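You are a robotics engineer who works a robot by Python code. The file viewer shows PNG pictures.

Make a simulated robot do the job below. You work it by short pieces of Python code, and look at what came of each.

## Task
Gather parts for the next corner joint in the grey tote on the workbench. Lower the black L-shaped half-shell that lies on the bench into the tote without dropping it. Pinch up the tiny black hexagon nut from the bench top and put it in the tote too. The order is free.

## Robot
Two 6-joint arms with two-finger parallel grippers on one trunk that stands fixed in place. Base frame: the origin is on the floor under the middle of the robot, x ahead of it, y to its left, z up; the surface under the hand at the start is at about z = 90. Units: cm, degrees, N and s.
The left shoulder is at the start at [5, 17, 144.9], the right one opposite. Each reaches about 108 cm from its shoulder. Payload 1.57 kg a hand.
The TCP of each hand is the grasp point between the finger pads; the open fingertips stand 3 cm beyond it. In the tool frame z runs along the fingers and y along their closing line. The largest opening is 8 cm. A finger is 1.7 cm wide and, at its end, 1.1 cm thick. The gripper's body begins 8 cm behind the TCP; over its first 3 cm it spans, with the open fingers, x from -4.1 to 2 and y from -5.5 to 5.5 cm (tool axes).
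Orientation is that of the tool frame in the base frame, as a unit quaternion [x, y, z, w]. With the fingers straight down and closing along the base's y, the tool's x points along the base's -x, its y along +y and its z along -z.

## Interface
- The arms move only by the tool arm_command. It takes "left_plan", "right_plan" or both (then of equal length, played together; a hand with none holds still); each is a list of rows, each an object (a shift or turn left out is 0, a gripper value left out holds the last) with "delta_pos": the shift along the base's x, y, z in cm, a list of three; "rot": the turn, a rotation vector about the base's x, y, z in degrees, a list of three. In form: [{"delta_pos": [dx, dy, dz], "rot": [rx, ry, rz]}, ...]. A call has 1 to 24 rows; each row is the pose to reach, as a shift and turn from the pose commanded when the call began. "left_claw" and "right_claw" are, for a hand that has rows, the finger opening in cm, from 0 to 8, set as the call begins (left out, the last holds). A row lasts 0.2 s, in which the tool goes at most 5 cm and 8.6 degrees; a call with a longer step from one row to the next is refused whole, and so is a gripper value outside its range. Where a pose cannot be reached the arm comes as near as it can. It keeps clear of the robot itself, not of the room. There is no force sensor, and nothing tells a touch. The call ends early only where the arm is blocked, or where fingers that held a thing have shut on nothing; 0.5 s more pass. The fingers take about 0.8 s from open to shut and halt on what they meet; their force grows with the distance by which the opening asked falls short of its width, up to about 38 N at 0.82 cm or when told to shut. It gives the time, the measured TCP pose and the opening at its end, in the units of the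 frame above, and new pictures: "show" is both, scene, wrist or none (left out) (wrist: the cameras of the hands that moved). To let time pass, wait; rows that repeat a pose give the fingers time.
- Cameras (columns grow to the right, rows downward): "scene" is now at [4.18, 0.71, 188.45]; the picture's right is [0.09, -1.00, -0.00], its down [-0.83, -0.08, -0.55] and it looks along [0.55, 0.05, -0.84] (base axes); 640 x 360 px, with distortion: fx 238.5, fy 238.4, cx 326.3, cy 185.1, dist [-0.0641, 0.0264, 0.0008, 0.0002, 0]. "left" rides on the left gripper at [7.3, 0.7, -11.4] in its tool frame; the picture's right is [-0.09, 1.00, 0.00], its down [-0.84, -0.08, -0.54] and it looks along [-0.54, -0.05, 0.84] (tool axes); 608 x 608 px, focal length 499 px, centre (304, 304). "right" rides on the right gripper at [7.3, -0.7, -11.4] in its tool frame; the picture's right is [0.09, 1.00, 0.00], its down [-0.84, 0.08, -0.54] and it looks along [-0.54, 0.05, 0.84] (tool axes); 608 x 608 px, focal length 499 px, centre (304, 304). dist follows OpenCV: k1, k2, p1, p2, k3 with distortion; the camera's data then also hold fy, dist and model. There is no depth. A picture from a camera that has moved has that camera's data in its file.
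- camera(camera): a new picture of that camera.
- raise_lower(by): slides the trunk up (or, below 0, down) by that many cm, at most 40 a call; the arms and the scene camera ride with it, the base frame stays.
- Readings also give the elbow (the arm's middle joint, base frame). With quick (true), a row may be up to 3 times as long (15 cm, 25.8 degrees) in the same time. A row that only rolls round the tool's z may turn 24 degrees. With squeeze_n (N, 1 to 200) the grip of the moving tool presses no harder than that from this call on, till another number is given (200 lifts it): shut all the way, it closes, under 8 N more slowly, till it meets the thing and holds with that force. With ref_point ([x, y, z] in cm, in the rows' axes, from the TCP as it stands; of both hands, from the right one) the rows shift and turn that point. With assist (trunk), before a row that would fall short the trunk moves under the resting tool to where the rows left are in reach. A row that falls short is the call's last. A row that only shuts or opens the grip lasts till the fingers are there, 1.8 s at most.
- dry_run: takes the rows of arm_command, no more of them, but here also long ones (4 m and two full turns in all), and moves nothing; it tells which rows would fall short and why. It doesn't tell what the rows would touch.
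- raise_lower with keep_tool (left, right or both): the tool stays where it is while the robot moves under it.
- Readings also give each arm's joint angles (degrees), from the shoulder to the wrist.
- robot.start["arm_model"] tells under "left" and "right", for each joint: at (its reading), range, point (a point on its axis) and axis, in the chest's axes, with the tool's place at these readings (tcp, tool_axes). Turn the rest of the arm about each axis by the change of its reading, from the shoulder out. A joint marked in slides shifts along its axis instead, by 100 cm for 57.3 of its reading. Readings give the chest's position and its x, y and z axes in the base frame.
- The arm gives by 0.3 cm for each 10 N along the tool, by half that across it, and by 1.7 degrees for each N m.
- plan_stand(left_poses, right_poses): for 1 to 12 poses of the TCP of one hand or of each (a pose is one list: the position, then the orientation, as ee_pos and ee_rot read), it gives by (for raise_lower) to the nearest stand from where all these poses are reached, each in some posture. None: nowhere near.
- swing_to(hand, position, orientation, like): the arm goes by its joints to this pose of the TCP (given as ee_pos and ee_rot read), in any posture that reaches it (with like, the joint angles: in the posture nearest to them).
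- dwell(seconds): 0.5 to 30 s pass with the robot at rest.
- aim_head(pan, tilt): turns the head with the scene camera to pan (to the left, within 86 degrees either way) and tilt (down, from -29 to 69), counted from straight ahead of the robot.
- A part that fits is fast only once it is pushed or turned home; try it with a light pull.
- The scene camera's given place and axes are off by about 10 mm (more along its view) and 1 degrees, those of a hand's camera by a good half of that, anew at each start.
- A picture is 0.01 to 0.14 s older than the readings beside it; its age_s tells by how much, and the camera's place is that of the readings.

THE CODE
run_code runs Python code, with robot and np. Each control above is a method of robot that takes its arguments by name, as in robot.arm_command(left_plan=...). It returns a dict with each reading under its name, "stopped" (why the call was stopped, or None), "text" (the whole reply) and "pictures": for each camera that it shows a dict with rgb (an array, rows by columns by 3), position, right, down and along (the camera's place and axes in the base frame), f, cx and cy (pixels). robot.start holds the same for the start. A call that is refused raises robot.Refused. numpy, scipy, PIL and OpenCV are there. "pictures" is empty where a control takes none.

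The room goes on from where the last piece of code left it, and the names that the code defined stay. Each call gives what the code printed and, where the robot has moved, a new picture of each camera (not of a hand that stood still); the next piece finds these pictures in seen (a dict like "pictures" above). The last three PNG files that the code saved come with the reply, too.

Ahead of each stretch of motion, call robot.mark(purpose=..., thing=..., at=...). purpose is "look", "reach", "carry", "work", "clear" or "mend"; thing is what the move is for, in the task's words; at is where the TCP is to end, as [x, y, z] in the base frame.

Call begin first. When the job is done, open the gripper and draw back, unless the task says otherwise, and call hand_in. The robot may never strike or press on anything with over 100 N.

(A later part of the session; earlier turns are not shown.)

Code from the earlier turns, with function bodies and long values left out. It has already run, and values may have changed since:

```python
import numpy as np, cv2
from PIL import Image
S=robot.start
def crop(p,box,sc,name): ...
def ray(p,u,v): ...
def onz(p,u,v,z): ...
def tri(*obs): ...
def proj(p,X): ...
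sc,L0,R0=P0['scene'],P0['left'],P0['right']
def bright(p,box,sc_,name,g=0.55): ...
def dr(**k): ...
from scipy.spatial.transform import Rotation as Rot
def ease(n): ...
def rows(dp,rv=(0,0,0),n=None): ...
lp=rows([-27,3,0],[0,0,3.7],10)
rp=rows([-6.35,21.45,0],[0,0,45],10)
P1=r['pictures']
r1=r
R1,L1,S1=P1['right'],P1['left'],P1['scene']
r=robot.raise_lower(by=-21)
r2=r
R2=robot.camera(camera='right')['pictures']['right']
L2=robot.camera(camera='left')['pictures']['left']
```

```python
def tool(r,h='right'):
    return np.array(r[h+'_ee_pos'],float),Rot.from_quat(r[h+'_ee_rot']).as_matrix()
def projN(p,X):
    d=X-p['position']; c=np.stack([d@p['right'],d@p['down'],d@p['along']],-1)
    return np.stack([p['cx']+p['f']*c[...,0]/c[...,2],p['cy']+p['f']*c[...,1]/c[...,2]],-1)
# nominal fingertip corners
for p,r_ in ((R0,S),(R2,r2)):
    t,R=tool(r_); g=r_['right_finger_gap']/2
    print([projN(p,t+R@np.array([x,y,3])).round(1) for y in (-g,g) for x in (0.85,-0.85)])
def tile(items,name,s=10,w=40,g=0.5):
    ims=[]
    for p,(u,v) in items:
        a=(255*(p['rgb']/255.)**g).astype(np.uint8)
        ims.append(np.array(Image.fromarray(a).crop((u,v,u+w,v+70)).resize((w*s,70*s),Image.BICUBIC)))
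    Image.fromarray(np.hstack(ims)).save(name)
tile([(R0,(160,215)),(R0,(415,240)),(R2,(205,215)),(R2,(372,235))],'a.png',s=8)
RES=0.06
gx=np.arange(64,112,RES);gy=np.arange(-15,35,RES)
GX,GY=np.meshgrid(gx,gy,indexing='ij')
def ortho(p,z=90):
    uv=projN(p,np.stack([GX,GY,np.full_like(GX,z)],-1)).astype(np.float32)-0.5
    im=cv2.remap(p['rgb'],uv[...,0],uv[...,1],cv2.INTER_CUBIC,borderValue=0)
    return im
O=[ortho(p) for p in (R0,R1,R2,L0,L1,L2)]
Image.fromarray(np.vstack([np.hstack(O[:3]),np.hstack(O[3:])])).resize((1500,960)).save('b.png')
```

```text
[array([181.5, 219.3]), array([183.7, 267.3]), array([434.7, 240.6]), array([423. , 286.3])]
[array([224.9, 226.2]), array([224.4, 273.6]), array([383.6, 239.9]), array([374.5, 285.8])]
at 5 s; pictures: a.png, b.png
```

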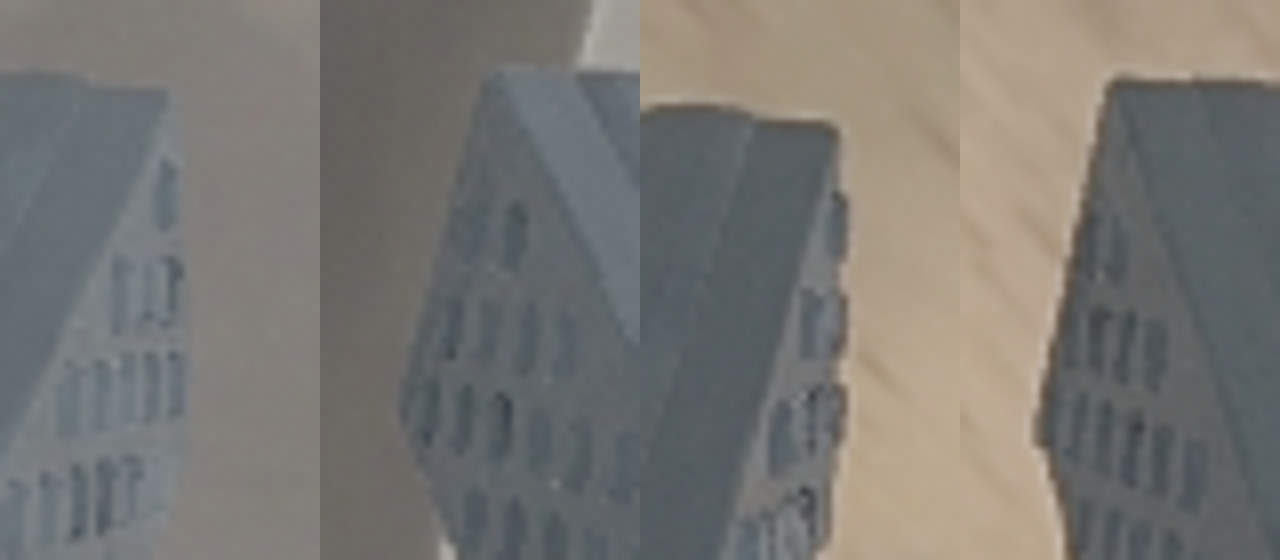

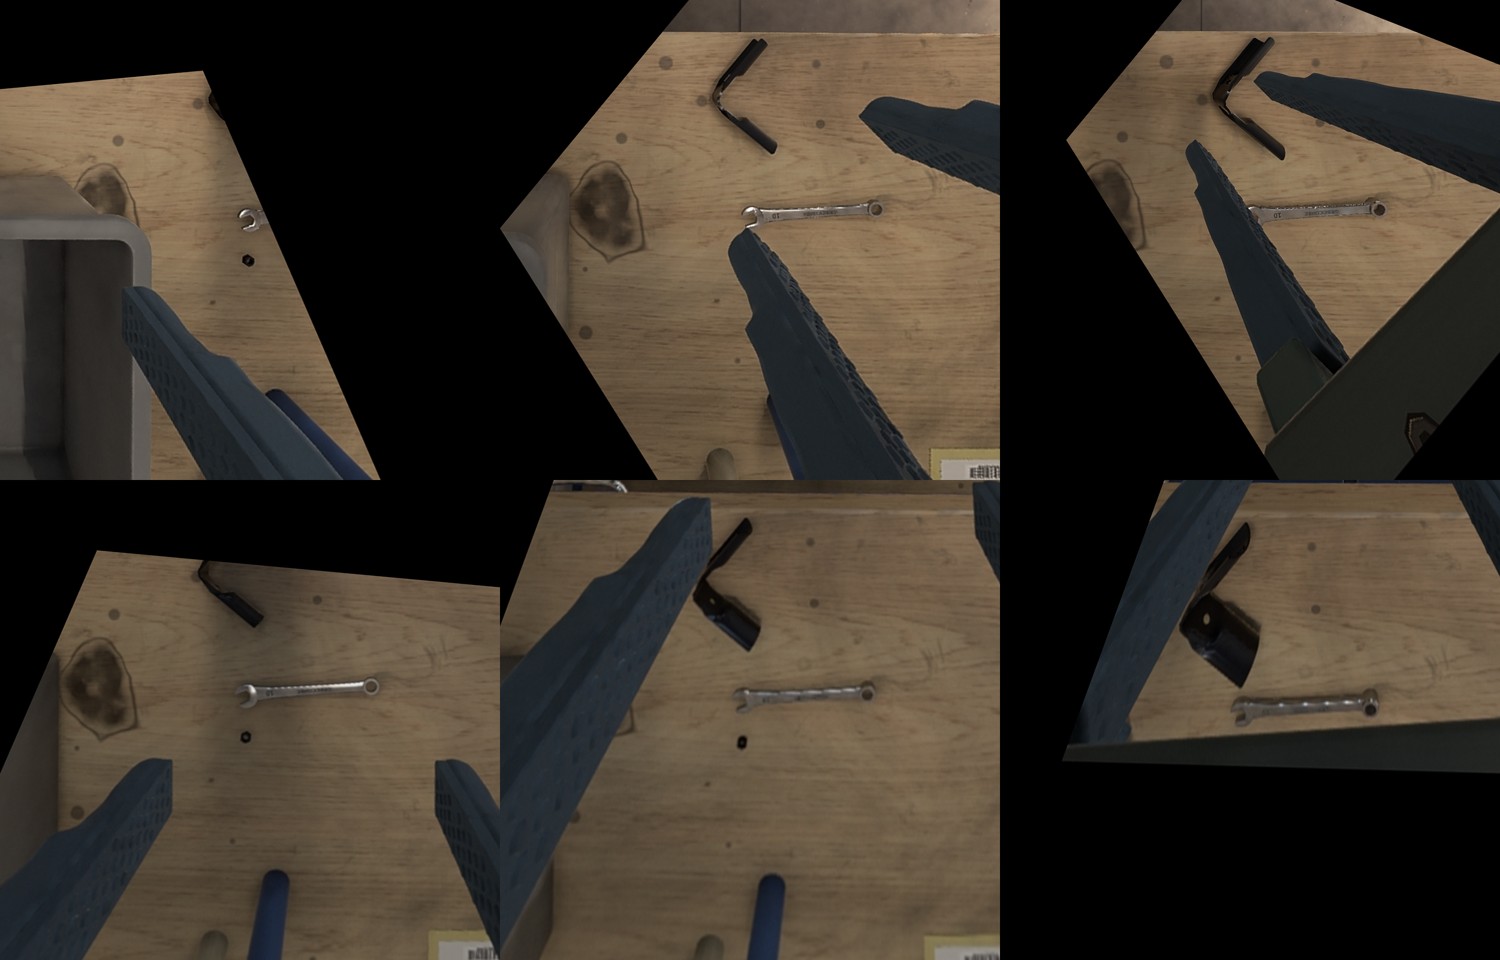

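```python
from scipy.optimize import least_squares
from scipy import ndimage as ndi
def prep(im):
    f=im.astype(np.float32)
    wood=(f[...,0]>1.25*f[...,2])&(f[...,0]>1.08*f[...,1])&(f[...,0]>35)
    wood=ndi.binary_closing(wood,iterations=1)
    g=np.log(f.mean(-1)+5)
    hp=cv2.GaussianBlur(g,(0,0),1.3)-cv2.GaussianBlur(g,(0,0),7)
    return hp,ndi.binary_erosion(wood,iterations=8)
def match(pa,pb,z=90,H=24,SR=16,step=26,thr=0.75):
    a,ma=prep(ortho(pa,z));b,mb=prep(ortho(pb,z));out=[]
    excl=(GX>78.5)&(GY<-6.5)
    ma&=~excl
    for i in range(H+SR,len(gx)-H-SR,step):
        for j in range(H+SR,len(gy)-H-SR,step):
            if ma[i-H:i+H+1,j-H:j+H+1].mean()<0.995 or mb[i-H:i+H+1,j-H:j+H+1].mean()<0.995: continue
            c=cv2.matchTemplate(b[i-H-SR:i+H+SR+1,j-H-SR:j+H+SR+1],a[i-H:i+H+1,j-H:j+H+1],cv2.TM_CCOEFF_NORMED)
            k,l=np.unravel_index(c.argmax(),c.shape)
            if c[k,l]<thr or min(k,l)==0 or max(k,l)==2*SR: continue
            dk=0.5*(c[k-1,l]-c[k+1,l])/(c[k-1,l]-2*c[k,l]+c[k+1,l]);dl=0.5*(c[k,l-1]-c[k,l+1])/(c[k,l-1]-2*c[k,l]+c[k,l+1])
            Xa=np.array([gx[i],gy[j],z]);Xb=Xa+RES*np.array([k+dk-SR,l+dl-SR,0])
            out.append(np.r_[projN(pa,Xa),projN(pb,Xb)])
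    return np.array(out)
V=[(R0,S,'right'),(R1,r1,'right'),(R2,r2,'right'),(L0,S,'left'),(L1,r1,'left'),(L2,r2,'left')]
M={}
def upd():
    for i in range(len(V)):
        for j in range(i+1,len(V)):
            if (i,j) not in M: M[i,j]=match(V[i][0],V[j][0])
    print({k:len(m) for k,m in M.items() if len(m)})
upd()
# fingertip corner pixels (right camera): (view, sign x, sign y, u, v)
FT=[(0,1,-1,181.2,226.3),(0,-1,-1,183.2,267.5),(0,1,1,435.8,248.2),(0,-1,1,425.2,291),(2,1,-1,229.6,230.5),(2,-1,-1,229.8,272),(2,1,1,390.8,244.8),(2,-1,1,382.3,289)]
def cam(p,r_,h,mnt,dl=np.zeros(6)):
    t,R=tool(r_,h)
    Rc=np.stack([p['right'],p['down'],p['along']],1); o=np.array(p['position'],float)
    o=o+R@mnt[:3]; Rc=Rot.from_rotvec(R@np.radians(mnt[3:6])).as_matrix()@Rc
    D=Rot.from_rotvec(np.radians(dl[3:])).as_matrix()
    o=t+D@(o-t)+dl[:3]; Rc=D@Rc
    q=dict(p); q.update(position=o,right=Rc[:,0],down=Rc[:,1],along=Rc[:,2]); return q
def onzN(p,uv,z):
    d=((uv[:,0:1]-p['cx'])/p['f'])*p['right']+((uv[:,1:2]-p['cy'])/p['f'])*p['down']+p['along']
    return p['position']+d*((z-p['position'][2])/d[:,2:3])
def unpack(x): return {'right':x[0:6],'left':x[6:12]},90+x[12],x[13:16],x[16:].reshape(-1,6)
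def resid(x):
    mn,z,ft,dl=unpack(x)
    C=[cam(p,r_,h,mn[h],dl[i]) for i,(p,r_,h) in enumerate(V)]
    res=[]
    for (i,j),m in M.items():
        if len(m)<3: continue
        e=(onzN(C[i],m[:,:2],z)-onzN(C[j],m[:,2:],z))[:,:2].ravel()/0.04
        res.append(np.sign(e)*np.sqrt(2*np.log1p(e*e/2)))
    for i,sx,sy,u,v in FT:
        p,r_,h=V[i];t,R=tool(r_,h);c=cam(p,r_,h,mn[h])
        X=t+R@np.array([sx*(0.8+ft[0]),sy*(r_[h+'_finger_gap']/2+0.03+ft[1]),3+ft[2]])
        res.append((projN(c,X)-[u,v])/np.array([0.7,0.7 if sx>0 else 2]))
    res+= [x[0:3]/0.4,x[3:6]/0.5,x[6:9]/0.4,x[9:12]/0.5,ft/[0.08,0.04,0.06],(dl/[.05,.05,.05,.1,.1,.1]).ravel()]
    return np.concatenate(res)
def fit():
    global MN,ZB,DL,C
    s=least_squares(resid,np.zeros(16+6*len(V)))
    MN,ZB,ft,DL=unpack(s.x); sd=np.sqrt(np.diag(np.linalg.inv(s.jac.T@s.jac)))
    print('mount',MN['right'].round(2),sd[:6].round(2),MN['left'].round(2),'bench',round(ZB,3),sd[12].round(3),'ft',ft.round(2),'rms',np.sqrt(np.mean(s.fun**2)).round(2));print(DL.round(2))
    C=[cam(p,r_,h,MN[h],DL[i]) for i,(p,r_,h) in enumerate(V)]
fit()
```

```text
{(0, 1): 60, (0, 2): 36, (0, 3): 84, (0, 4): 46, (0, 5): 6, (1, 2): 118, (1, 3): 215, (1, 4): 182, (1, 5): 68, (2, 3): 92, (2, 4): 60, (2, 5): 10, (3, 4): 288, (3, 5): 1, (4, 5): 140}
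mount [ 0.17 -0.27 -0.13 -0.33  0.04 -0.35] [0.06 0.02 0.11 0.06 0.07 0.1 ] [-0.43  0.01  0.67 -0.22  0.19 -0.43] bench 89.938 0.134 ft [-0.02  0.05 -0.01] rms 0.47
[[-0.01  0.03  0.02  0.08  0.1   0.03]
 [-0.01  0.   -0.03 -0.05 -0.06  0.  ]
 [ 0.02 -0.03  0.02  0.04 -0.07 -0.05]
 [-0.04  0.01 -0.02  0.05 -0.02 -0.07]
 [ 0.05  0.05  0.08  0.    0.02  0.09]
 [-0.   -0.06 -0.07 -0.04  0.01 -0.  ]]
at 5 s; pictures: none, as the robot has not moved
```

```python
c1,c2=C[1],C[2]
f2=lambda u,v:(260+u/3.3,140+v/3.3); f1=lambda u,v:(285+u/7,85+v/7); fl=lambda u,v:(150+u/7,250+v/7)
print('leg1 top end',tri((c2,*f2(158,714)),(c1,*f1(145,836)),(C[4],*fl(515,793))))
print('leg2 top end',tri((c2,*f2(740,249)),(c1,*f1(820,185)),(C[4],*fl(340,160))))
print('leg2 bot end',tri((c2,*f2(683,177)),(c1,*f1(782,135)),(C[4],*fl(378,66))))
zt=93.2
pts={'l1 top end':(157,712,zt),'l1 top flange start':(160,415,zt),'l2 top end':(740,248,zt),'l2 top flange start':(335,250,zt),'l2 bot end':(683,176,90.1),'l2 bot flange start':(320,176,90.1),'l1 bot flange start':(150,330,90.1),'l1 bot end':(150,603,90.1),
'l1 neck in a':(191,370,92.6),'l1 neck in b':(189,460,92.8),'l1 trans start':(194,412,91.6),'l1 pipe start':(233,463,91.6),'l1 pipe end':(226,660,91.6),'l2 neck in':(350,279,92.8),'l2 pipe':(460,299,92.1),'l2 pipe e':(720,299,92.1)}
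W={k:onz(c2,*f2(u,v),z) for k,(u,v,z) in pts.items()}
e1=W['l1 top end']-W['l1 top flange start'];e2=W['l2 top end']-W['l2 top flange start']
a1=np.degrees(np.arctan2(e1[1],e1[0]));a2=np.degrees(np.arctan2(e2[1],e2[0]));print(a1,a2)
ang=(a1+a2-90)/2;E1=np.array([np.cos(np.radians(ang)),np.sin(np.radians(ang)),0]);E2=np.array([-E1[1],E1[0],0])
t2,_=tool(r2)
for k,X in W.items(): print(k,X.round(2),round((X-t2)@E1,2),round((X-t2)@E2,2))
```

```text
leg1 top end (array([78.49, 11.29, 92.98]), [0.03, 0.02, 0.02])
leg2 top end (array([67.68, 10.15, 92.92]), [0.01, 0.02, 0.01])
leg2 bot end (array([67.69, 10.17, 90.19]), [0.01, 0.01, 0.02])
50.41494896278516 140.81990947612996
l1 top end [78.39 11.1  93.2 ] 8.39 0.11
l1 top flange start [75.06  7.08 93.2 ] 3.17 0.12
l2 top end [67.68  9.97 93.2 ] 0.72 7.67
l2 top flange start [71.77  6.64 93.2 ] 0.74 2.39
l2 bot end [67.67 10.2  90.1 ] 0.89 7.82
l2 bot flange start [71.78  6.81 90.1 ] 0.88 2.5
l1 bot flange start [75.27  7.15 90.1 ] 3.35 0.01
l1 bot end [78.52 11.13 90.1 ] 8.5 0.02
l1 neck in a [74.48  7.05 92.6 ] 2.78 0.56
l1 neck in b [75.33  8.08 92.8 ] 4.11 0.55
l1 trans start [75.17  8.04 91.6 ] 3.98 0.66
l1 pipe start [75.26  9.11 91.6 ] 4.86 1.26
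l1 pipe end [77.63 11.99 91.6 ] 8.59 1.26
l2 neck in [71.92  7.26 92.8 ] 1.32 2.67
l2 pipe [71.03  8.79 92.1 ] 1.93 4.33
l2 pipe e [68.22 11.1  92.1 ] 1.94 7.97
at 5 s; pictures: none, as the robot has not moved
```

```python
d=3.08*E1+0.3*E2; G=t2+d; G[2]=93.15; print(G)
robot.mark(purpose='reach',thing='black L-shaped half-shell',at=G.tolist())
r=robot.arm_command(right_plan=rows(d,[0,0,ang-45],3),right_claw=3.0,show='wrist'); r3=r; R3=r['pictures']['right']
print(r['right_ee_pos'],r['right_ee_rot'],r['right_finger_gap'])
err=np.array(r['right_ee_pos'])[:2]-G[:2]; print(err)
if np.linalg.norm(err)<0.25:
    r=robot.raise_lower(by=float(G[2]-(r['right_ee_pos'][2]+t2[2])/2)); r4=r; print(r['text'])
```

```text
[74.87236791  7.12096262 93.15      ]
[74.63, 6.96, 101.81] [-0.426, 0.905, -0.001, -0.002] 3.01
[-0.24236791 -0.16096262]
at 7 s; pictures: scene, right
```

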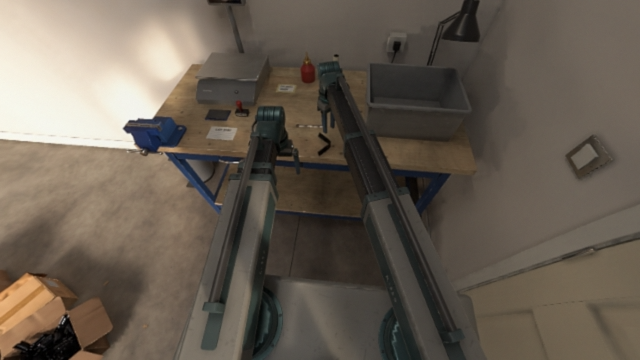

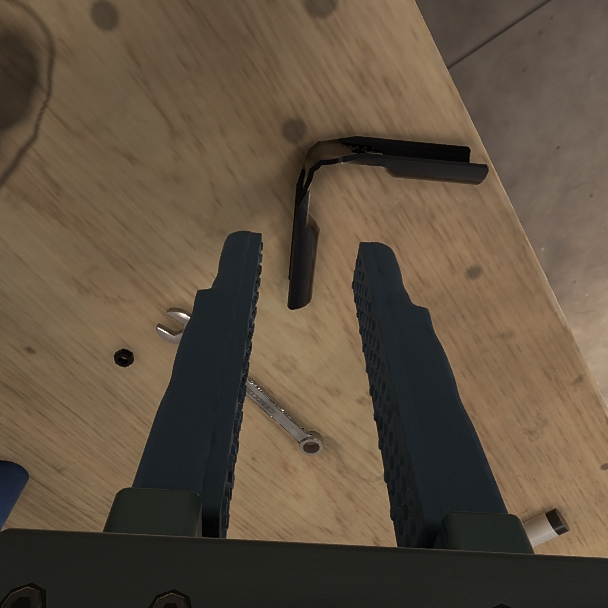

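```python
V.append((R3,r3,'right'));upd();fit()
c3=C[-1];t3,Rt3=tool(r3);t3=t3+DL[-1][:3]
t2c=t2+DL[2][:3]
print('TCP in shell coords',(t3-t2)@E1,(t3-t2)@E2)
def overlay(c,polys,box,s,name,g=0.5):
    a=(255*(c['rgb']/255.)**g).astype(np.uint8)
    im=Image.fromarray(a).crop(box); im=np.array(im.resize((int(im.width*s),int(im.height*s)),Image.BICUBIC))
    for P,col in polys:
        uv=(projN(c,np.array(P,float))-box[:2])*s
        cv2.polylines(im,[uv.round().astype(np.int32)],True,col,1)
    Image.fromarray(im).save(name)
def foot(t,R,g,z,w=0.85,th=1.1):
    out=[]
    for sgn in (-1,1):
        P=[t+R@np.array([x,sgn*y,0]) for x,y in ((w,g/2),(w,g/2+th),(-w,g/2+th),(-w,g/2))]
        P=np.array(P);P[:,2]=z;out.append(P)
    return out
overlay(c3,[(P,(255,0,0)) for P in foot(t3,Rt3,3,92.9,1.0,1.4)]+[(P,(0,255,0)) for P in foot(t3,Rt3,0.5,92.9,1.0)],(240,110,440,320),4.5,'a.png')
print('nut',tri((C[0],570.5,234),(C[3],235.7,213.8),(C[4],227,420),(c3,124,357.5)))
```

```text
{(0, 1): 60, (0, 2): 36, (0, 3): 84, (0, 4): 46, (0, 5): 6, (1, 2): 118, (1, 3): 215, (1, 4): 182, (1, 5): 68, (2, 3): 92, (2, 4): 60, (2, 5): 10, (3, 4): 288, (3, 5): 1, (4, 5): 140, (0, 6): 53, (1, 6): 92, (2, 6): 50, (3, 6): 83, (4, 6): 65, (5, 6): 29}
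mount [ 0.21 -0.28 -0.17 -0.35 -0.01 -0.37] [0.05 0.02 0.11 0.06 0.06 0.1 ] [-0.4   0.03  0.63 -0.22  0.19 -0.45] bench 89.975 0.128 ft [-0.01  0.06 -0.01] rms 0.47
[[-0.02  0.05  0.01  0.07  0.13  0.03]
 [-0.02  0.03 -0.03 -0.08 -0.04  0.  ]
 [ 0.    0.    0.02  0.01 -0.06 -0.05]
 [-0.03  0.02 -0.02  0.05 -0.02 -0.06]
 [ 0.05  0.04  0.08 -0.    0.02  0.09]
 [-0.   -0.06 -0.07 -0.04  0.01 -0.01]
 [ 0.03 -0.08  0.01  0.1  -0.04  0.01]]
TCP in shell coords 2.7573220093228596 0.306529808092046
nut (array([89.6 , 10.11, 90.17]), [0.01, 0.02, 0.01, 0.01])
at 7 s; pictures: a.png
```

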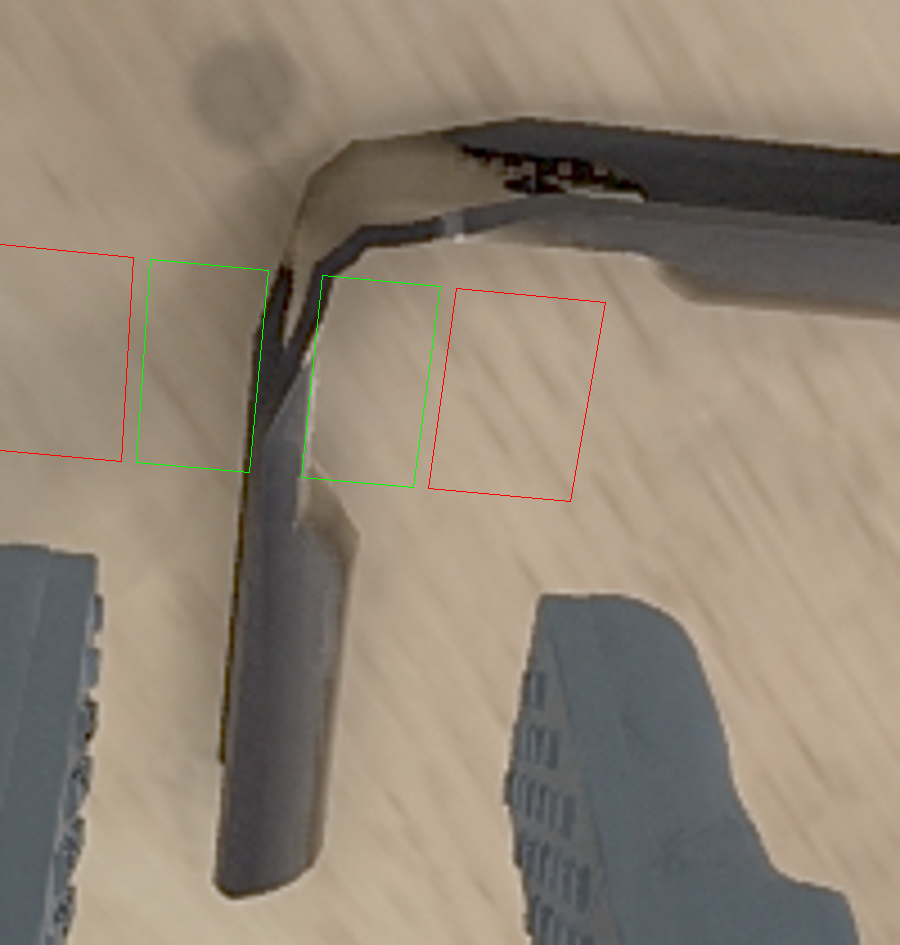

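```python
robot.mark(purpose='reach',thing='black L-shaped half-shell',at=[74.7,7.0,93.2])
r=robot.raise_lower(by=-8.56); r4=r; print(r['text'])
R4=robot.camera(camera='right')['pictures']['right']
L4=robot.camera(camera='left')['pictures']['left']
bright(R4,(220,150,460,390),4,'a.png',0.5)
```

```text
time: 8.4
left_ee_pos: [52.26, 20.08, 93.17]
left_ee_rot: [-0.031, 1.0, -0.002, 0.0]
left_finger_gap: 7.99
left_joint angles: [3.8, 0.0, 0.9, 3.2, 0.2, -89.9, -0.3]
left_elbow: [42.04, 19.43, 115.5]
right_ee_pos: [74.53, 6.97, 93.15]
right_ee_rot: [-0.424, 0.906, -0.002, -0.001]
right_finger_gap: 3.01
right_joint angles: [-19.0, 0.0, 8.6, 10.7, -0.1, -90.1, -31.3]
right_elbow: [65.1, 3.58, 115.42]
trunk travel left (down, up): [-65.9, 31.1]
chest position: [0.2, 0.06, 115.25]
chest axes: [[1.0, 0.0, -0.0012], [0.0, 1.0, -0.0004], [0.0012, 0.0004, 1.0]]
head pan, tilt: [5.2, 56.5]
at 8 s; pictures: scene, right, left, a.png
```

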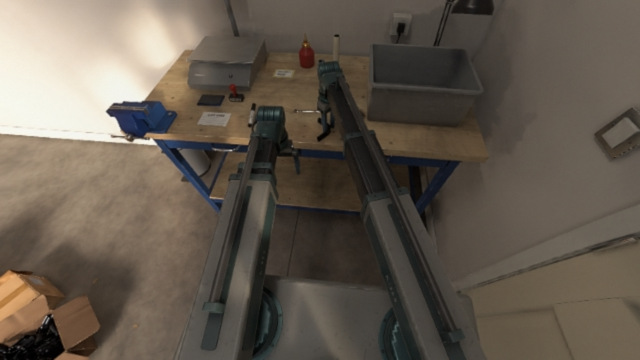

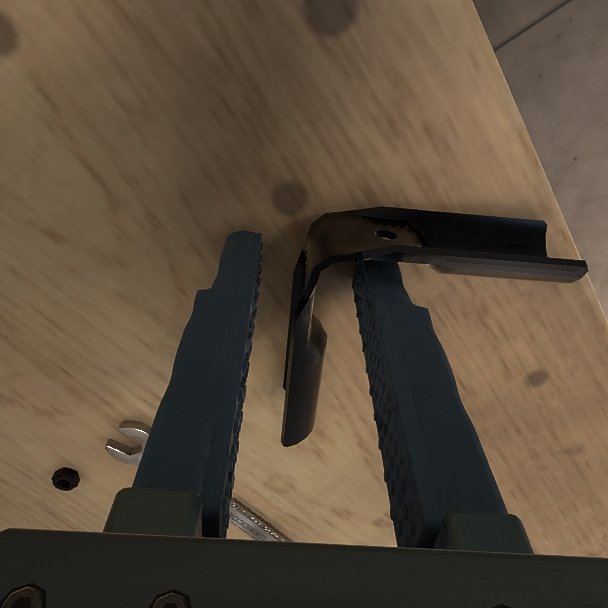

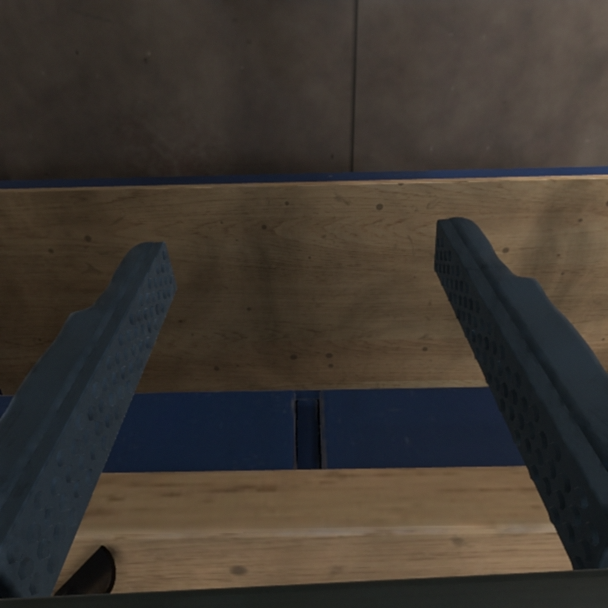

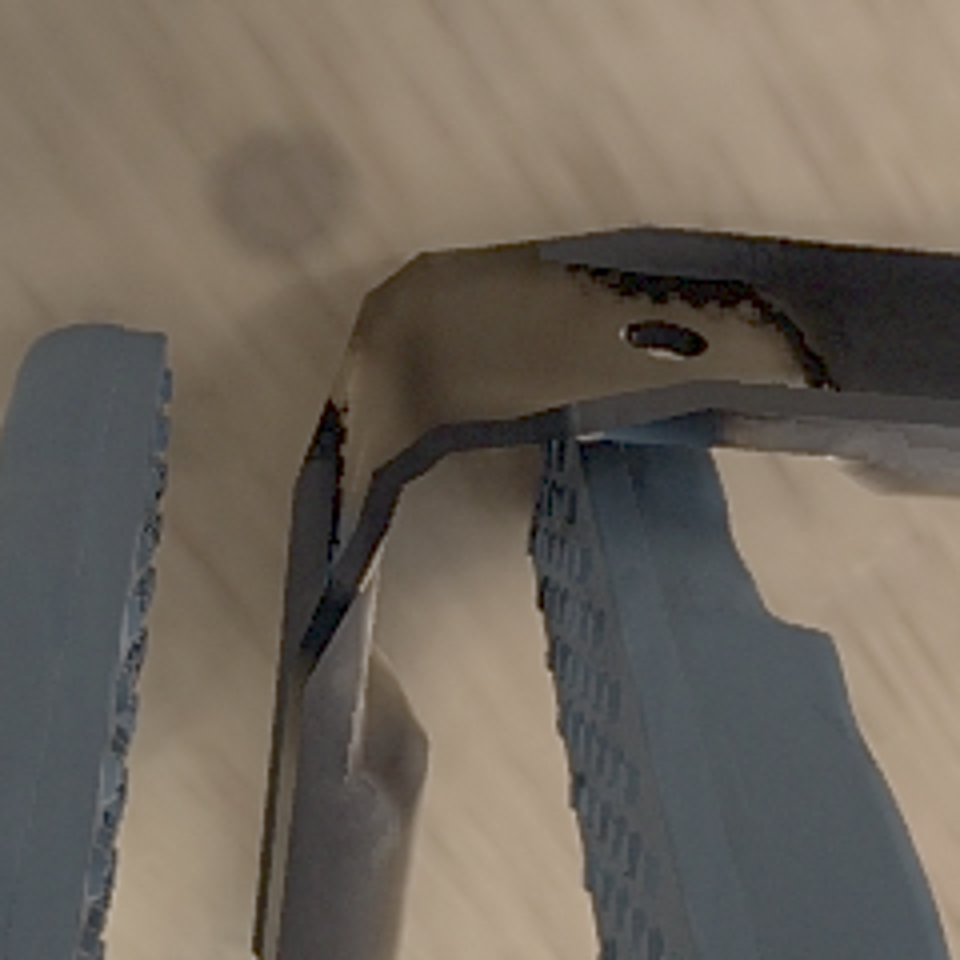

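```python
robot.mark(purpose='reach',thing='black L-shaped half-shell',at=[74.85,7.15,93.15])
d=0.33*E1-0.05*E2
r=robot.arm_command(right_plan=[{'delta_pos':d.tolist()}]*4,right_claw=0,squeeze_n=25,show='wrist'); r5=r; R5=r['pictures']['right']
print(r['text'])
bright(R5,(220,150,460,390),4,'a.png',0.5)
```

```text
time: 9.6
left_ee_pos: [52.28, 20.08, 93.16]
left_ee_rot: [-0.031, 1.0, -0.002, 0.0]
left_finger_gap: 7.99
left_joint angles: [3.9, 0.0, 0.9, 3.2, 0.2, -89.9, -0.3]
left_elbow: [42.04, 19.43, 115.5]
right_ee_pos: [74.99, 7.2, 93.21]
right_ee_rot: [-0.429, 0.903, -0.002, -0.001]
right_finger_gap: 0.51
right_joint angles: [-19.2, 0.0, 8.7, 10.7, -0.2, -90.0, -31.7]
right_elbow: [65.19, 4.13, 115.27]
right joints allow a turn about the tool's z of: [200.0, -140.0]
trunk travel left (down, up): [-65.9, 31.1]
chest position: [0.22, 0.06, 115.25]
chest axes: [[1.0, 0.0, -0.0013], [0.0, 1.0, -0.0004], [0.0013, 0.0004, 1.0]]
head pan, tilt: [5.2, 56.5]
at 10 s; pictures: scene, right, a.png
```

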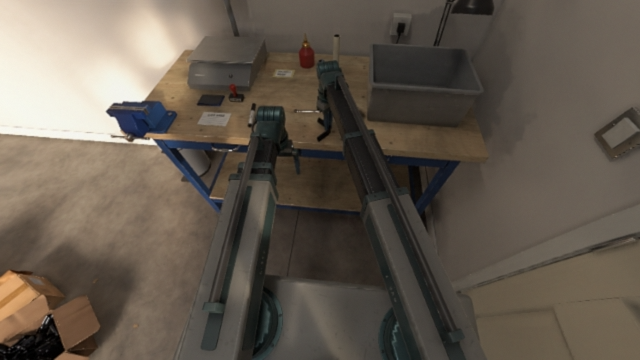

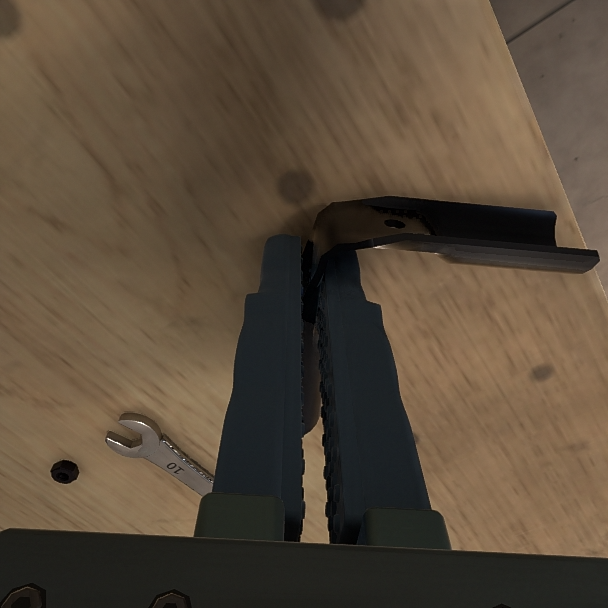

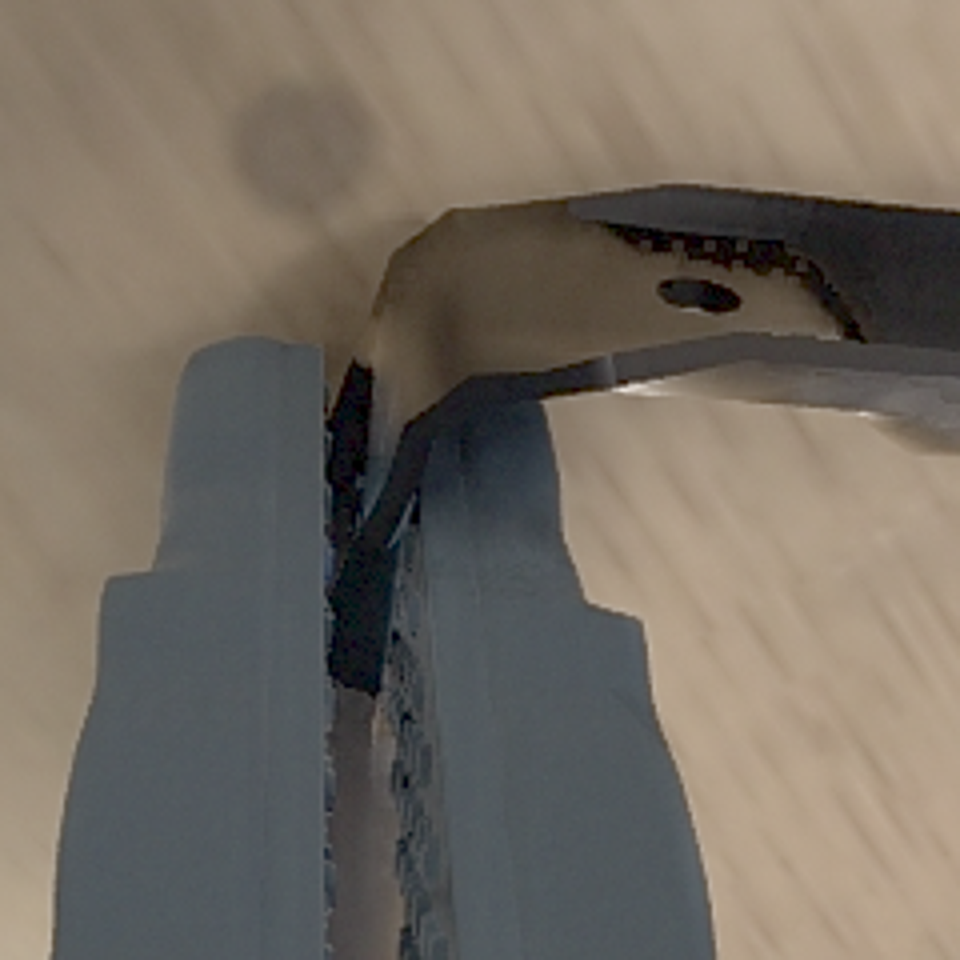

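```python
robot.mark(purpose='carry',thing='black L-shaped half-shell',at=[75,7.2,115.2])
r=robot.raise_lower(by=22); r6=r; print(r['text'])
R6=robot.camera(camera='right')['pictures']['right']
L6=robot.camera(camera='left')['pictures']['left']
S6=robot.camera(camera='scene')['pictures']['scene']
bright(S6,(280,30,500,170),4.5,'a.png',0.7)
```

```text
time: 12.7
left_ee_pos: [52.24, 20.12, 115.17]
left_ee_rot: [-0.031, 1.0, -0.002, 0.0]
left_finger_gap: 7.99
left_joint angles: [3.8, 0.0, 0.9, 3.2, 0.2, -89.9, -0.3]
left_elbow: [41.88, 19.53, 137.36]
right_ee_pos: [74.94, 7.38, 115.17]
right_ee_rot: [-0.429, 0.903, -0.002, -0.001]
right_finger_gap: 0.5
right_joint angles: [-19.2, 0.0, 8.7, 10.7, -0.2, -90.0, -31.6]
right_elbow: [65.12, 4.17, 137.08]
trunk travel left (down, up): [-87.9, 9.1]
chest position: [0.2, 0.07, 137.19]
chest axes: [[1.0, 0.0, -0.0014], [0.0, 1.0, -0.0004], [0.0014, 0.0004, 1.0]]
head pan, tilt: [5.2, 56.5]
at 13 s; pictures: scene, right, left, a.png
```

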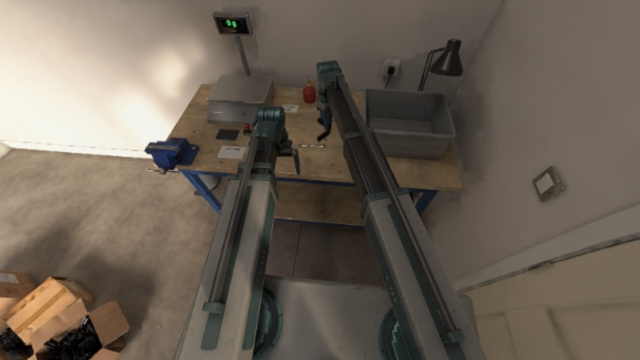

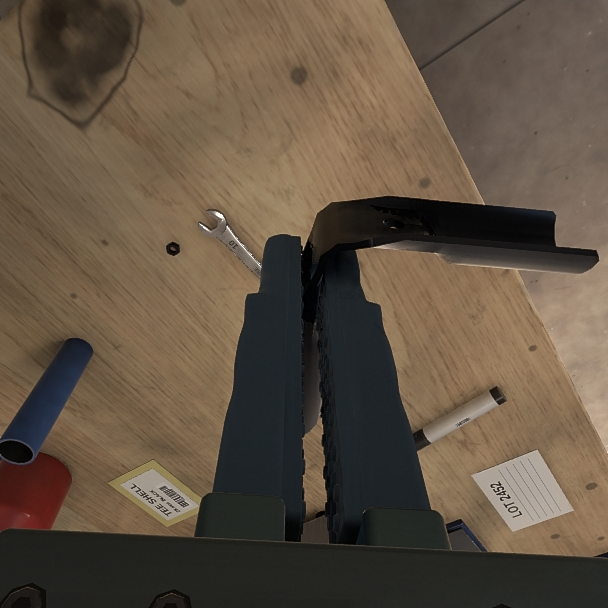

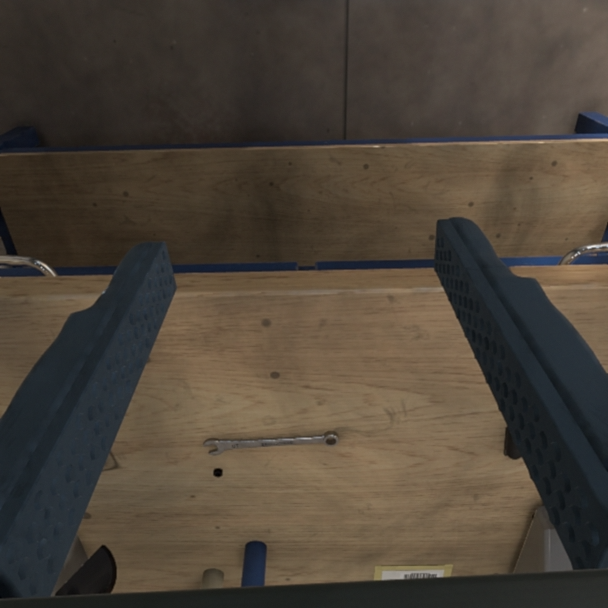

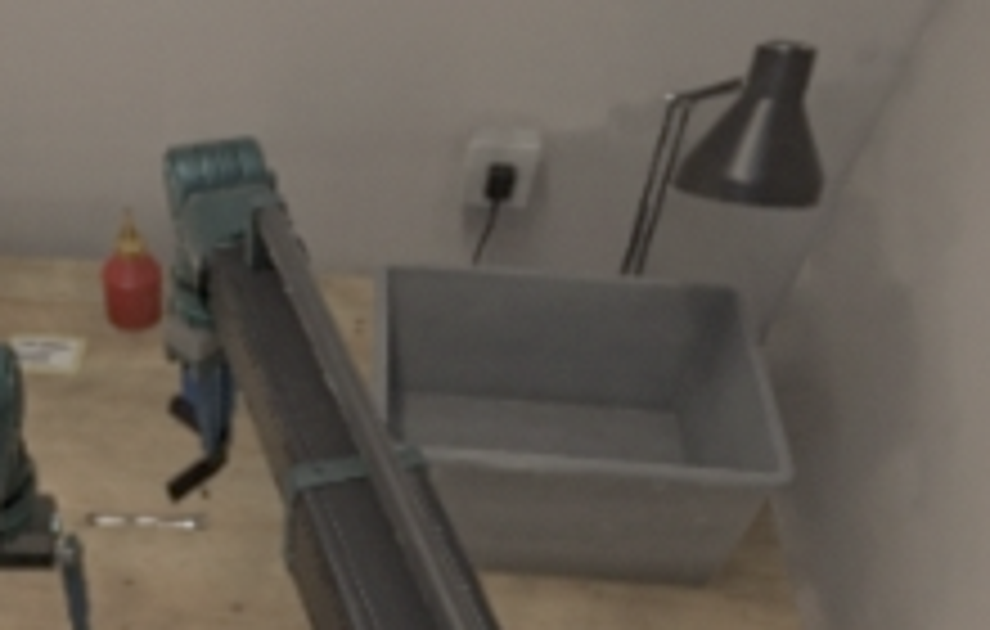

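```python
V+= [(R4,r4,'right'),(R6,r6,'right'),(L6,r6,'left')];upd();fit()
S2=None
print('lamp left edge',tri((S6,280+676/4.5,30+183/4.5),(S1,240+832/4.5,50+163/4.5)))
print('lamp bottom',tri((S6,280+755/4.5,30+206/4.5),(S1,240+905/4.5,50+189/4.5)))
print('rim near right',tri((S6,280+790/4.5,30+478/4.5),(S1,240+935/4.5,50+441/4.5)))
c0=C[0]
print('rim',[onz(c0,u,v,107).round(1) for u,v in [(0,135),(0,162),(440,174),(445,203),(475,205),(455,215),(385,510),(375,497),(100,503),(100,493)]])
print('floor',[onz(c0,u,v,90.4).round(1) for u,v in [(355,370),(385,198),(22,350),(0,270)]])
print('base outer',[onz(c0,u,v,90).round(1) for u,v in [(390,125),(0,88)]])
print('wrist px',proj(S6,[91,-27,137]),proj(S6,[95,-32,141]),proj(S6,[75,7.4,137]),proj(S6,[92,-38,127]))
t6,_=tool(r6)
for x in (91.0,91.3,91.6):
    dr(right_plan=rows([x-t6[0],-27-t6[1],0],[0,0,55]))
```

```text
{(0, 1): 60, (0, 2): 36, (0, 3): 84, (0, 4): 46, (0, 5): 6, (1, 2): 118, (1, 3): 215, (1, 4): 182, (1, 5): 68, (2, 3): 92, (2, 4): 60, (2, 5): 10, (3, 4): 288, (3, 5): 1, (4, 5): 140, (0, 6): 53, (1, 6): 92, (2, 6): 50, (3, 6): 83, (4, 6): 65, (5, 6): 29, (0, 7): 10, (0, 8): 67, (0, 9): 44, (1, 7): 20, (1, 8): 145, (1, 9): 165, (2, 7): 10, (2, 8): 37, (2, 9): 61, (3, 7): 13, (3, 8): 186, (3, 9): 288, (4, 7): 7, (4, 8): 121, (4, 9): 435, (5, 7): 1, (5, 8): 29, (5, 9): 140, (6, 7): 20, (6, 8): 75, (6, 9): 51, (7, 8): 9, (7, 9): 6, (8, 9): 101}
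mount [ 0.19 -0.28 -0.15 -0.36  0.01 -0.38] [0.05 0.02 0.11 0.05 0.05 0.09] [-0.44  0.01  0.66 -0.25  0.2  -0.46] bench 89.968 0.121 ft [-0.02  0.06 -0.01] rms 0.43
[[-0.01  0.05  0.01  0.06  0.12  0.02]
 [-0.01  0.02 -0.05 -0.09 -0.06 -0.  ]
 [ 0.02 -0.02  0.01  0.01 -0.08 -0.06]
 [-0.06  0.   -0.02  0.02 -0.03 -0.08]
 [ 0.04  0.02  0.09 -0.02  0.02  0.07]
 [-0.01 -0.08 -0.06 -0.07  0.   -0.02]
 [ 0.05 -0.11  0.01  0.11 -0.06  0.  ]
 [-0.04  0.05  0.02  0.02 -0.01  0.05]
 [-0.01  0.    0.01 -0.04  0.08 -0.03]
 [ 0.03  0.06 -0.02  0.07  0.01  0.04]]
lamp left edge (array([104.72, -35.36, 123.94]), [0.1, 0.1])
lamp bottom (array([ 97.54, -40.51, 126.34]), [0.11, 0.11])
rim near right (array([ 81.44, -47.64, 108.82]), [0.1, 0.1])
rim [array([ 80.2, -33.2, 107. ]), array([ 81.6, -33.5, 107. ]), array([ 80. ,  -9.3, 107. ]), array([ 81.6,  -8.6, 107. ]), array([ 81.6,  -6.9, 107. ]), array([ 82.3,  -7.8, 107. ]), array([110.3,  -6.8, 107. ]), array([108.5,  -8. , 107. ]), array([111.4, -31.7, 107. ]), array([110.1, -31.5, 107. ])]
floor [array([108.3,  -8.2,  90.4]), array([87.6, -8.6, 90.4]), array([108.8, -45.3,  90.4]), array([ 98.7, -45.4,  90.4])]
base outer [array([81.3, -9.3, 90. ]), array([ 81.5, -41.8,  90. ])]
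wrist px [426.01089107  56.20743107] [442.33099118  40.14848482] [325.81886788  75.5161423 ] [445.19676275  81.86774337]
every row is in reach
every row is in reach
every row is in reach
at 13 s; pictures: scene
```

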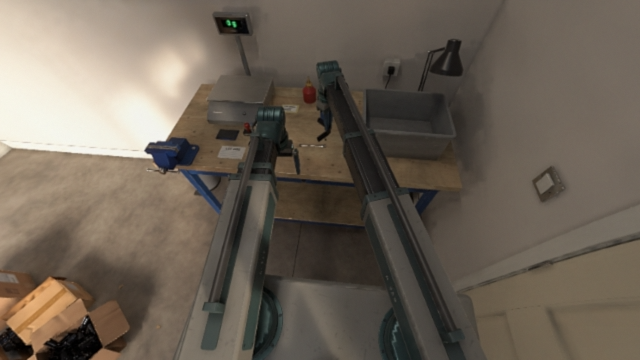

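```python
def sh(p,dz): q=dict(p);q['position']=p['position']+np.array([0,0,dz]);return q
Sa=sh(S1,123.8-144.92);Sb=sh(S1,115.25-144.92)
print('left',tri((S6,280+676/4.5,30+183/4.5),(S1,240+832/4.5,50+163/4.5),(Sa,441,38),(Sb,449,13)))
print('right',tri((S6,280+823/4.5,30+192/4.5),(S1,240+968/4.5,50+172/4.5),(Sa,480,38),(Sb,493,13)))
print('rim NR',tri((S6,280+790/4.5,30+478/4.5),(S1,240+935/4.5,50+441/4.5),(Sa,471,110),(Sb,483,91)))
print('rim FL',tri((S6,280+382/4.5,30+267/4.5),(S1,240+553/4.5,50+233/4.5),(Sa,368,64),(Sb,370.5,44)))
for x in (91.8,92.0,92.3):
    dr(right_plan=rows([x-t6[0],-22-t6[1],0],[0,0,50]))
```

```text
left (array([105.05, -35.04, 123.79]), [0.31, 0.52, 0.2, 0.63])
right (array([102.13, -47.99, 125.66]), [0.1, 0.01, 0.24, 0.15])
rim NR (array([ 80.83, -47.23, 109.46]), [0.13, 0.07, 0.15, 0.08])
rim FL (array([110.49,  -8.73, 108.69]), [0.21, 0.16, 0.23, 0.3])
every row is in reach
every row is in reach
every row is in reach
at 13 s; pictures: scene
```

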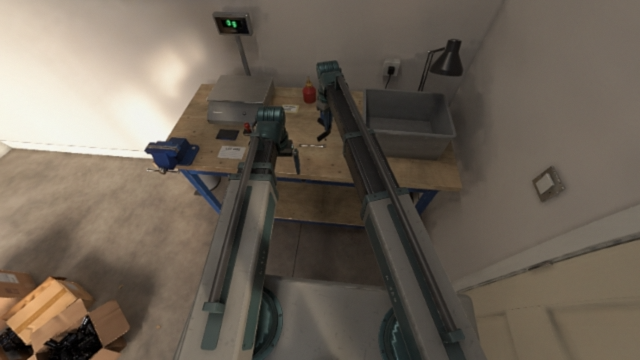

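```python
robot.mark(purpose='carry',thing='black L-shaped half-shell',at=[91.7,-21.5,115.2])
r=robot.arm_command(right_plan=rows([91.7-74.95,-21.5-7.28,0],[0,0,50],13),show='both'); r7=r; print(r['text'])
R7=r['pictures']['right'];S7=r['pictures']['scene']
bright(S7,(350,25,480,165),7,'a.png',0.6)
bright(R7,(0,0,608,608),1.6,'b.png',0.6)
```

```text
time: 15.7
left_ee_pos: [52.24, 20.1, 115.21]
left_ee_rot: [-0.031, 1.0, -0.002, 0.0]
left_finger_gap: 7.99
left_joint angles: [3.9, 0.0, 0.9, 3.2, 0.2, -89.9, -0.3]
left_elbow: [42.15, 19.45, 137.53]
right_ee_pos: [91.73, -21.81, 115.21]
right_ee_rot: [0.768, -0.641, -0.001, 0.001]
right_finger_gap: 0.5
right_joint angles: [3.1, 0.0, 13.2, 13.6, 0.1, -90.1, -103.4]
right_elbow: [81.73, -21.07, 137.58]
right joints allow a turn about the tool's z of: [270.0, -60.0]
trunk travel left (down, up): [-87.9, 9.1]
chest position: [0.36, 0.1, 137.26]
chest axes: [[1.0, 0.0, -0.0017], [0.0, 1.0, 0.0001], [0.0017, -0.0001, 1.0]]
head pan, tilt: [5.2, 56.5]
at 16 s; pictures: scene, right, a.png, b.png
```

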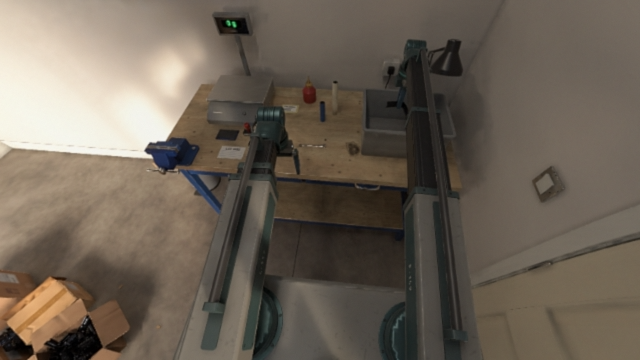

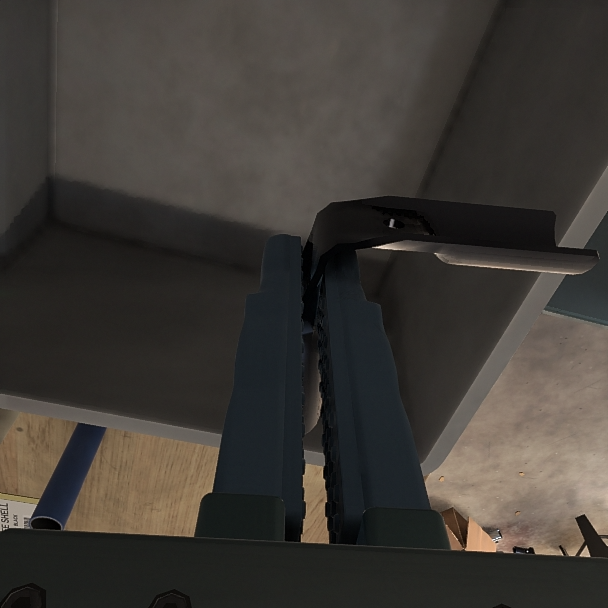

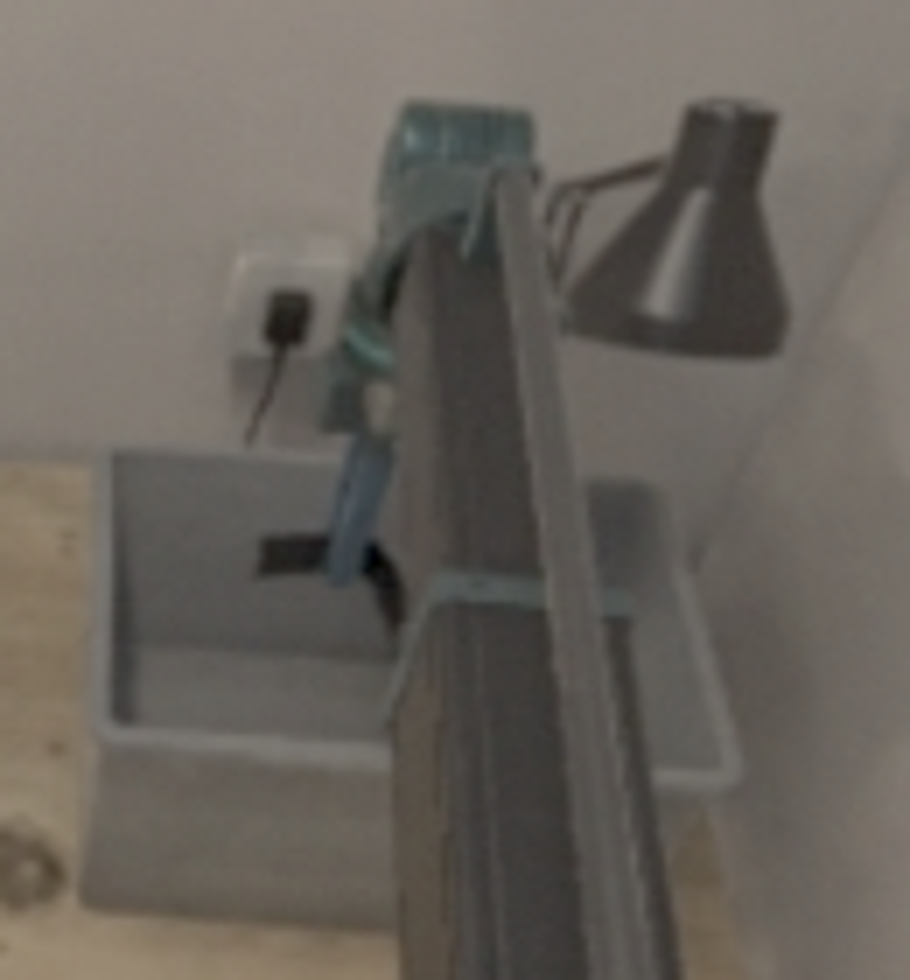

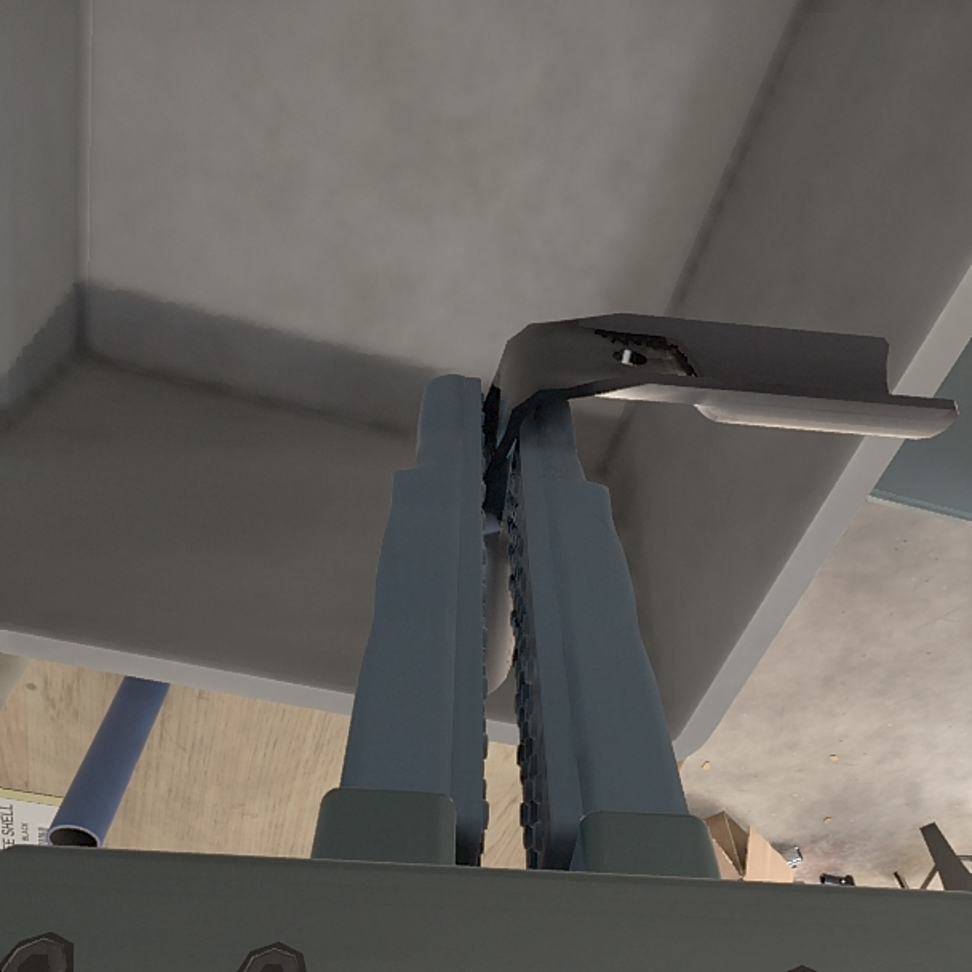

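```python
c7=cam(R7,r7,'right',MN['right'])
print('floor corner',tri((c7,51,219),(c0,355,370)))
print('rim corner inner',tri((c7,420,464),(c0,453,207)))
print('near wall floor',[onz(c7,u,v,90.4).round(1) for u,v in [(503,0),(420,195),(378,295)]])
print('rim inner',[onz(c7,u,v,107).round(1) for u,v in [(608,164),(520,305),(424,458),(0,393),(220,433)]])
c5=cam(R5,r5,'right',MN['right']);t5,Rt5=tool(r5);t7,Rt7=tool(r7)
for u,v,z in [(556,212,90.1),(599,250,93),(590,274,92.2)]:
    X=onz(c5,u,v,z);print('leg2 end now',(t7+Rt7@Rt5.T@(X-t5)).round(2))
# floor height by texture
def orth2(p,z,xr,yr,res=0.08):
    X,Y=np.meshgrid(np.arange(*xr,res),np.arange(*yr,res),indexing='ij')
    uv=projN(p,np.stack([X,Y,np.full_like(X,z)],-1)).astype(np.float32)-0.5
    g=np.log(cv2.remap(p['rgb'].astype(np.float32).mean(-1),uv[...,0],uv[...,1],cv2.INTER_LINEAR)+3)
    return cv2.GaussianBlur(g,(0,0),2)-cv2.GaussianBlur(g,(0,0),10)
def sweep(a,b,xr,yr,zs,res=0.08):
    return [(round(z,2),round(float(np.corrcoef(orth2(a,z,xr,yr,res)[15:-15,15:-15].ravel(),orth2(b,z,xr,yr,res)[15:-15,15:-15].ravel())[0,1]),3)) for z in zs]
print(sweep(c0,c7,(89,104),(-25,-14),np.arange(89.6,91.5,0.15)))
```

```text
floor corner (array([108.82,  -8.09,  89.63]), [0.11, 0.11])
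rim corner inner (array([ 81.34,  -8.6 , 108.08]), [0.13, 0.13])
near wall floor [array([ 81.6, -31.5,  90.4]), array([ 81.5, -18.3,  90.4]), array([81.4, -9. , 90.4])]
rim inner [array([ 80.5, -26.4, 107. ]), array([ 80.5, -19.4, 107. ]), array([ 80.6,  -8.2, 107. ]), array([104.4,  -6.9, 107. ]), array([ 92.6,  -7. , 107. ])]
leg2 end now [ 84.63 -25.49 112.13]
leg2 end now [ 84.82 -25.56 115.03]
leg2 end now [ 84.   -24.57 114.24]
[(np.float64(89.6), 0.425), (np.float64(89.75), 0.529), (np.float64(89.9), 0.629), (np.float64(90.05), 0.718), (np.float64(90.2), 0.785), (np.float64(90.35), 0.824), (np.float64(90.5), 0.83), (np.float64(90.65), 0.8), (np.float64(90.8), 0.741), (np.float64(90.95), 0.658), (np.float64(91.1), 0.563), (np.float64(91.25), 0.465), (np.float64(91.4), 0.373)]
at 16 s; pictures: none, as the robot has not moved
```

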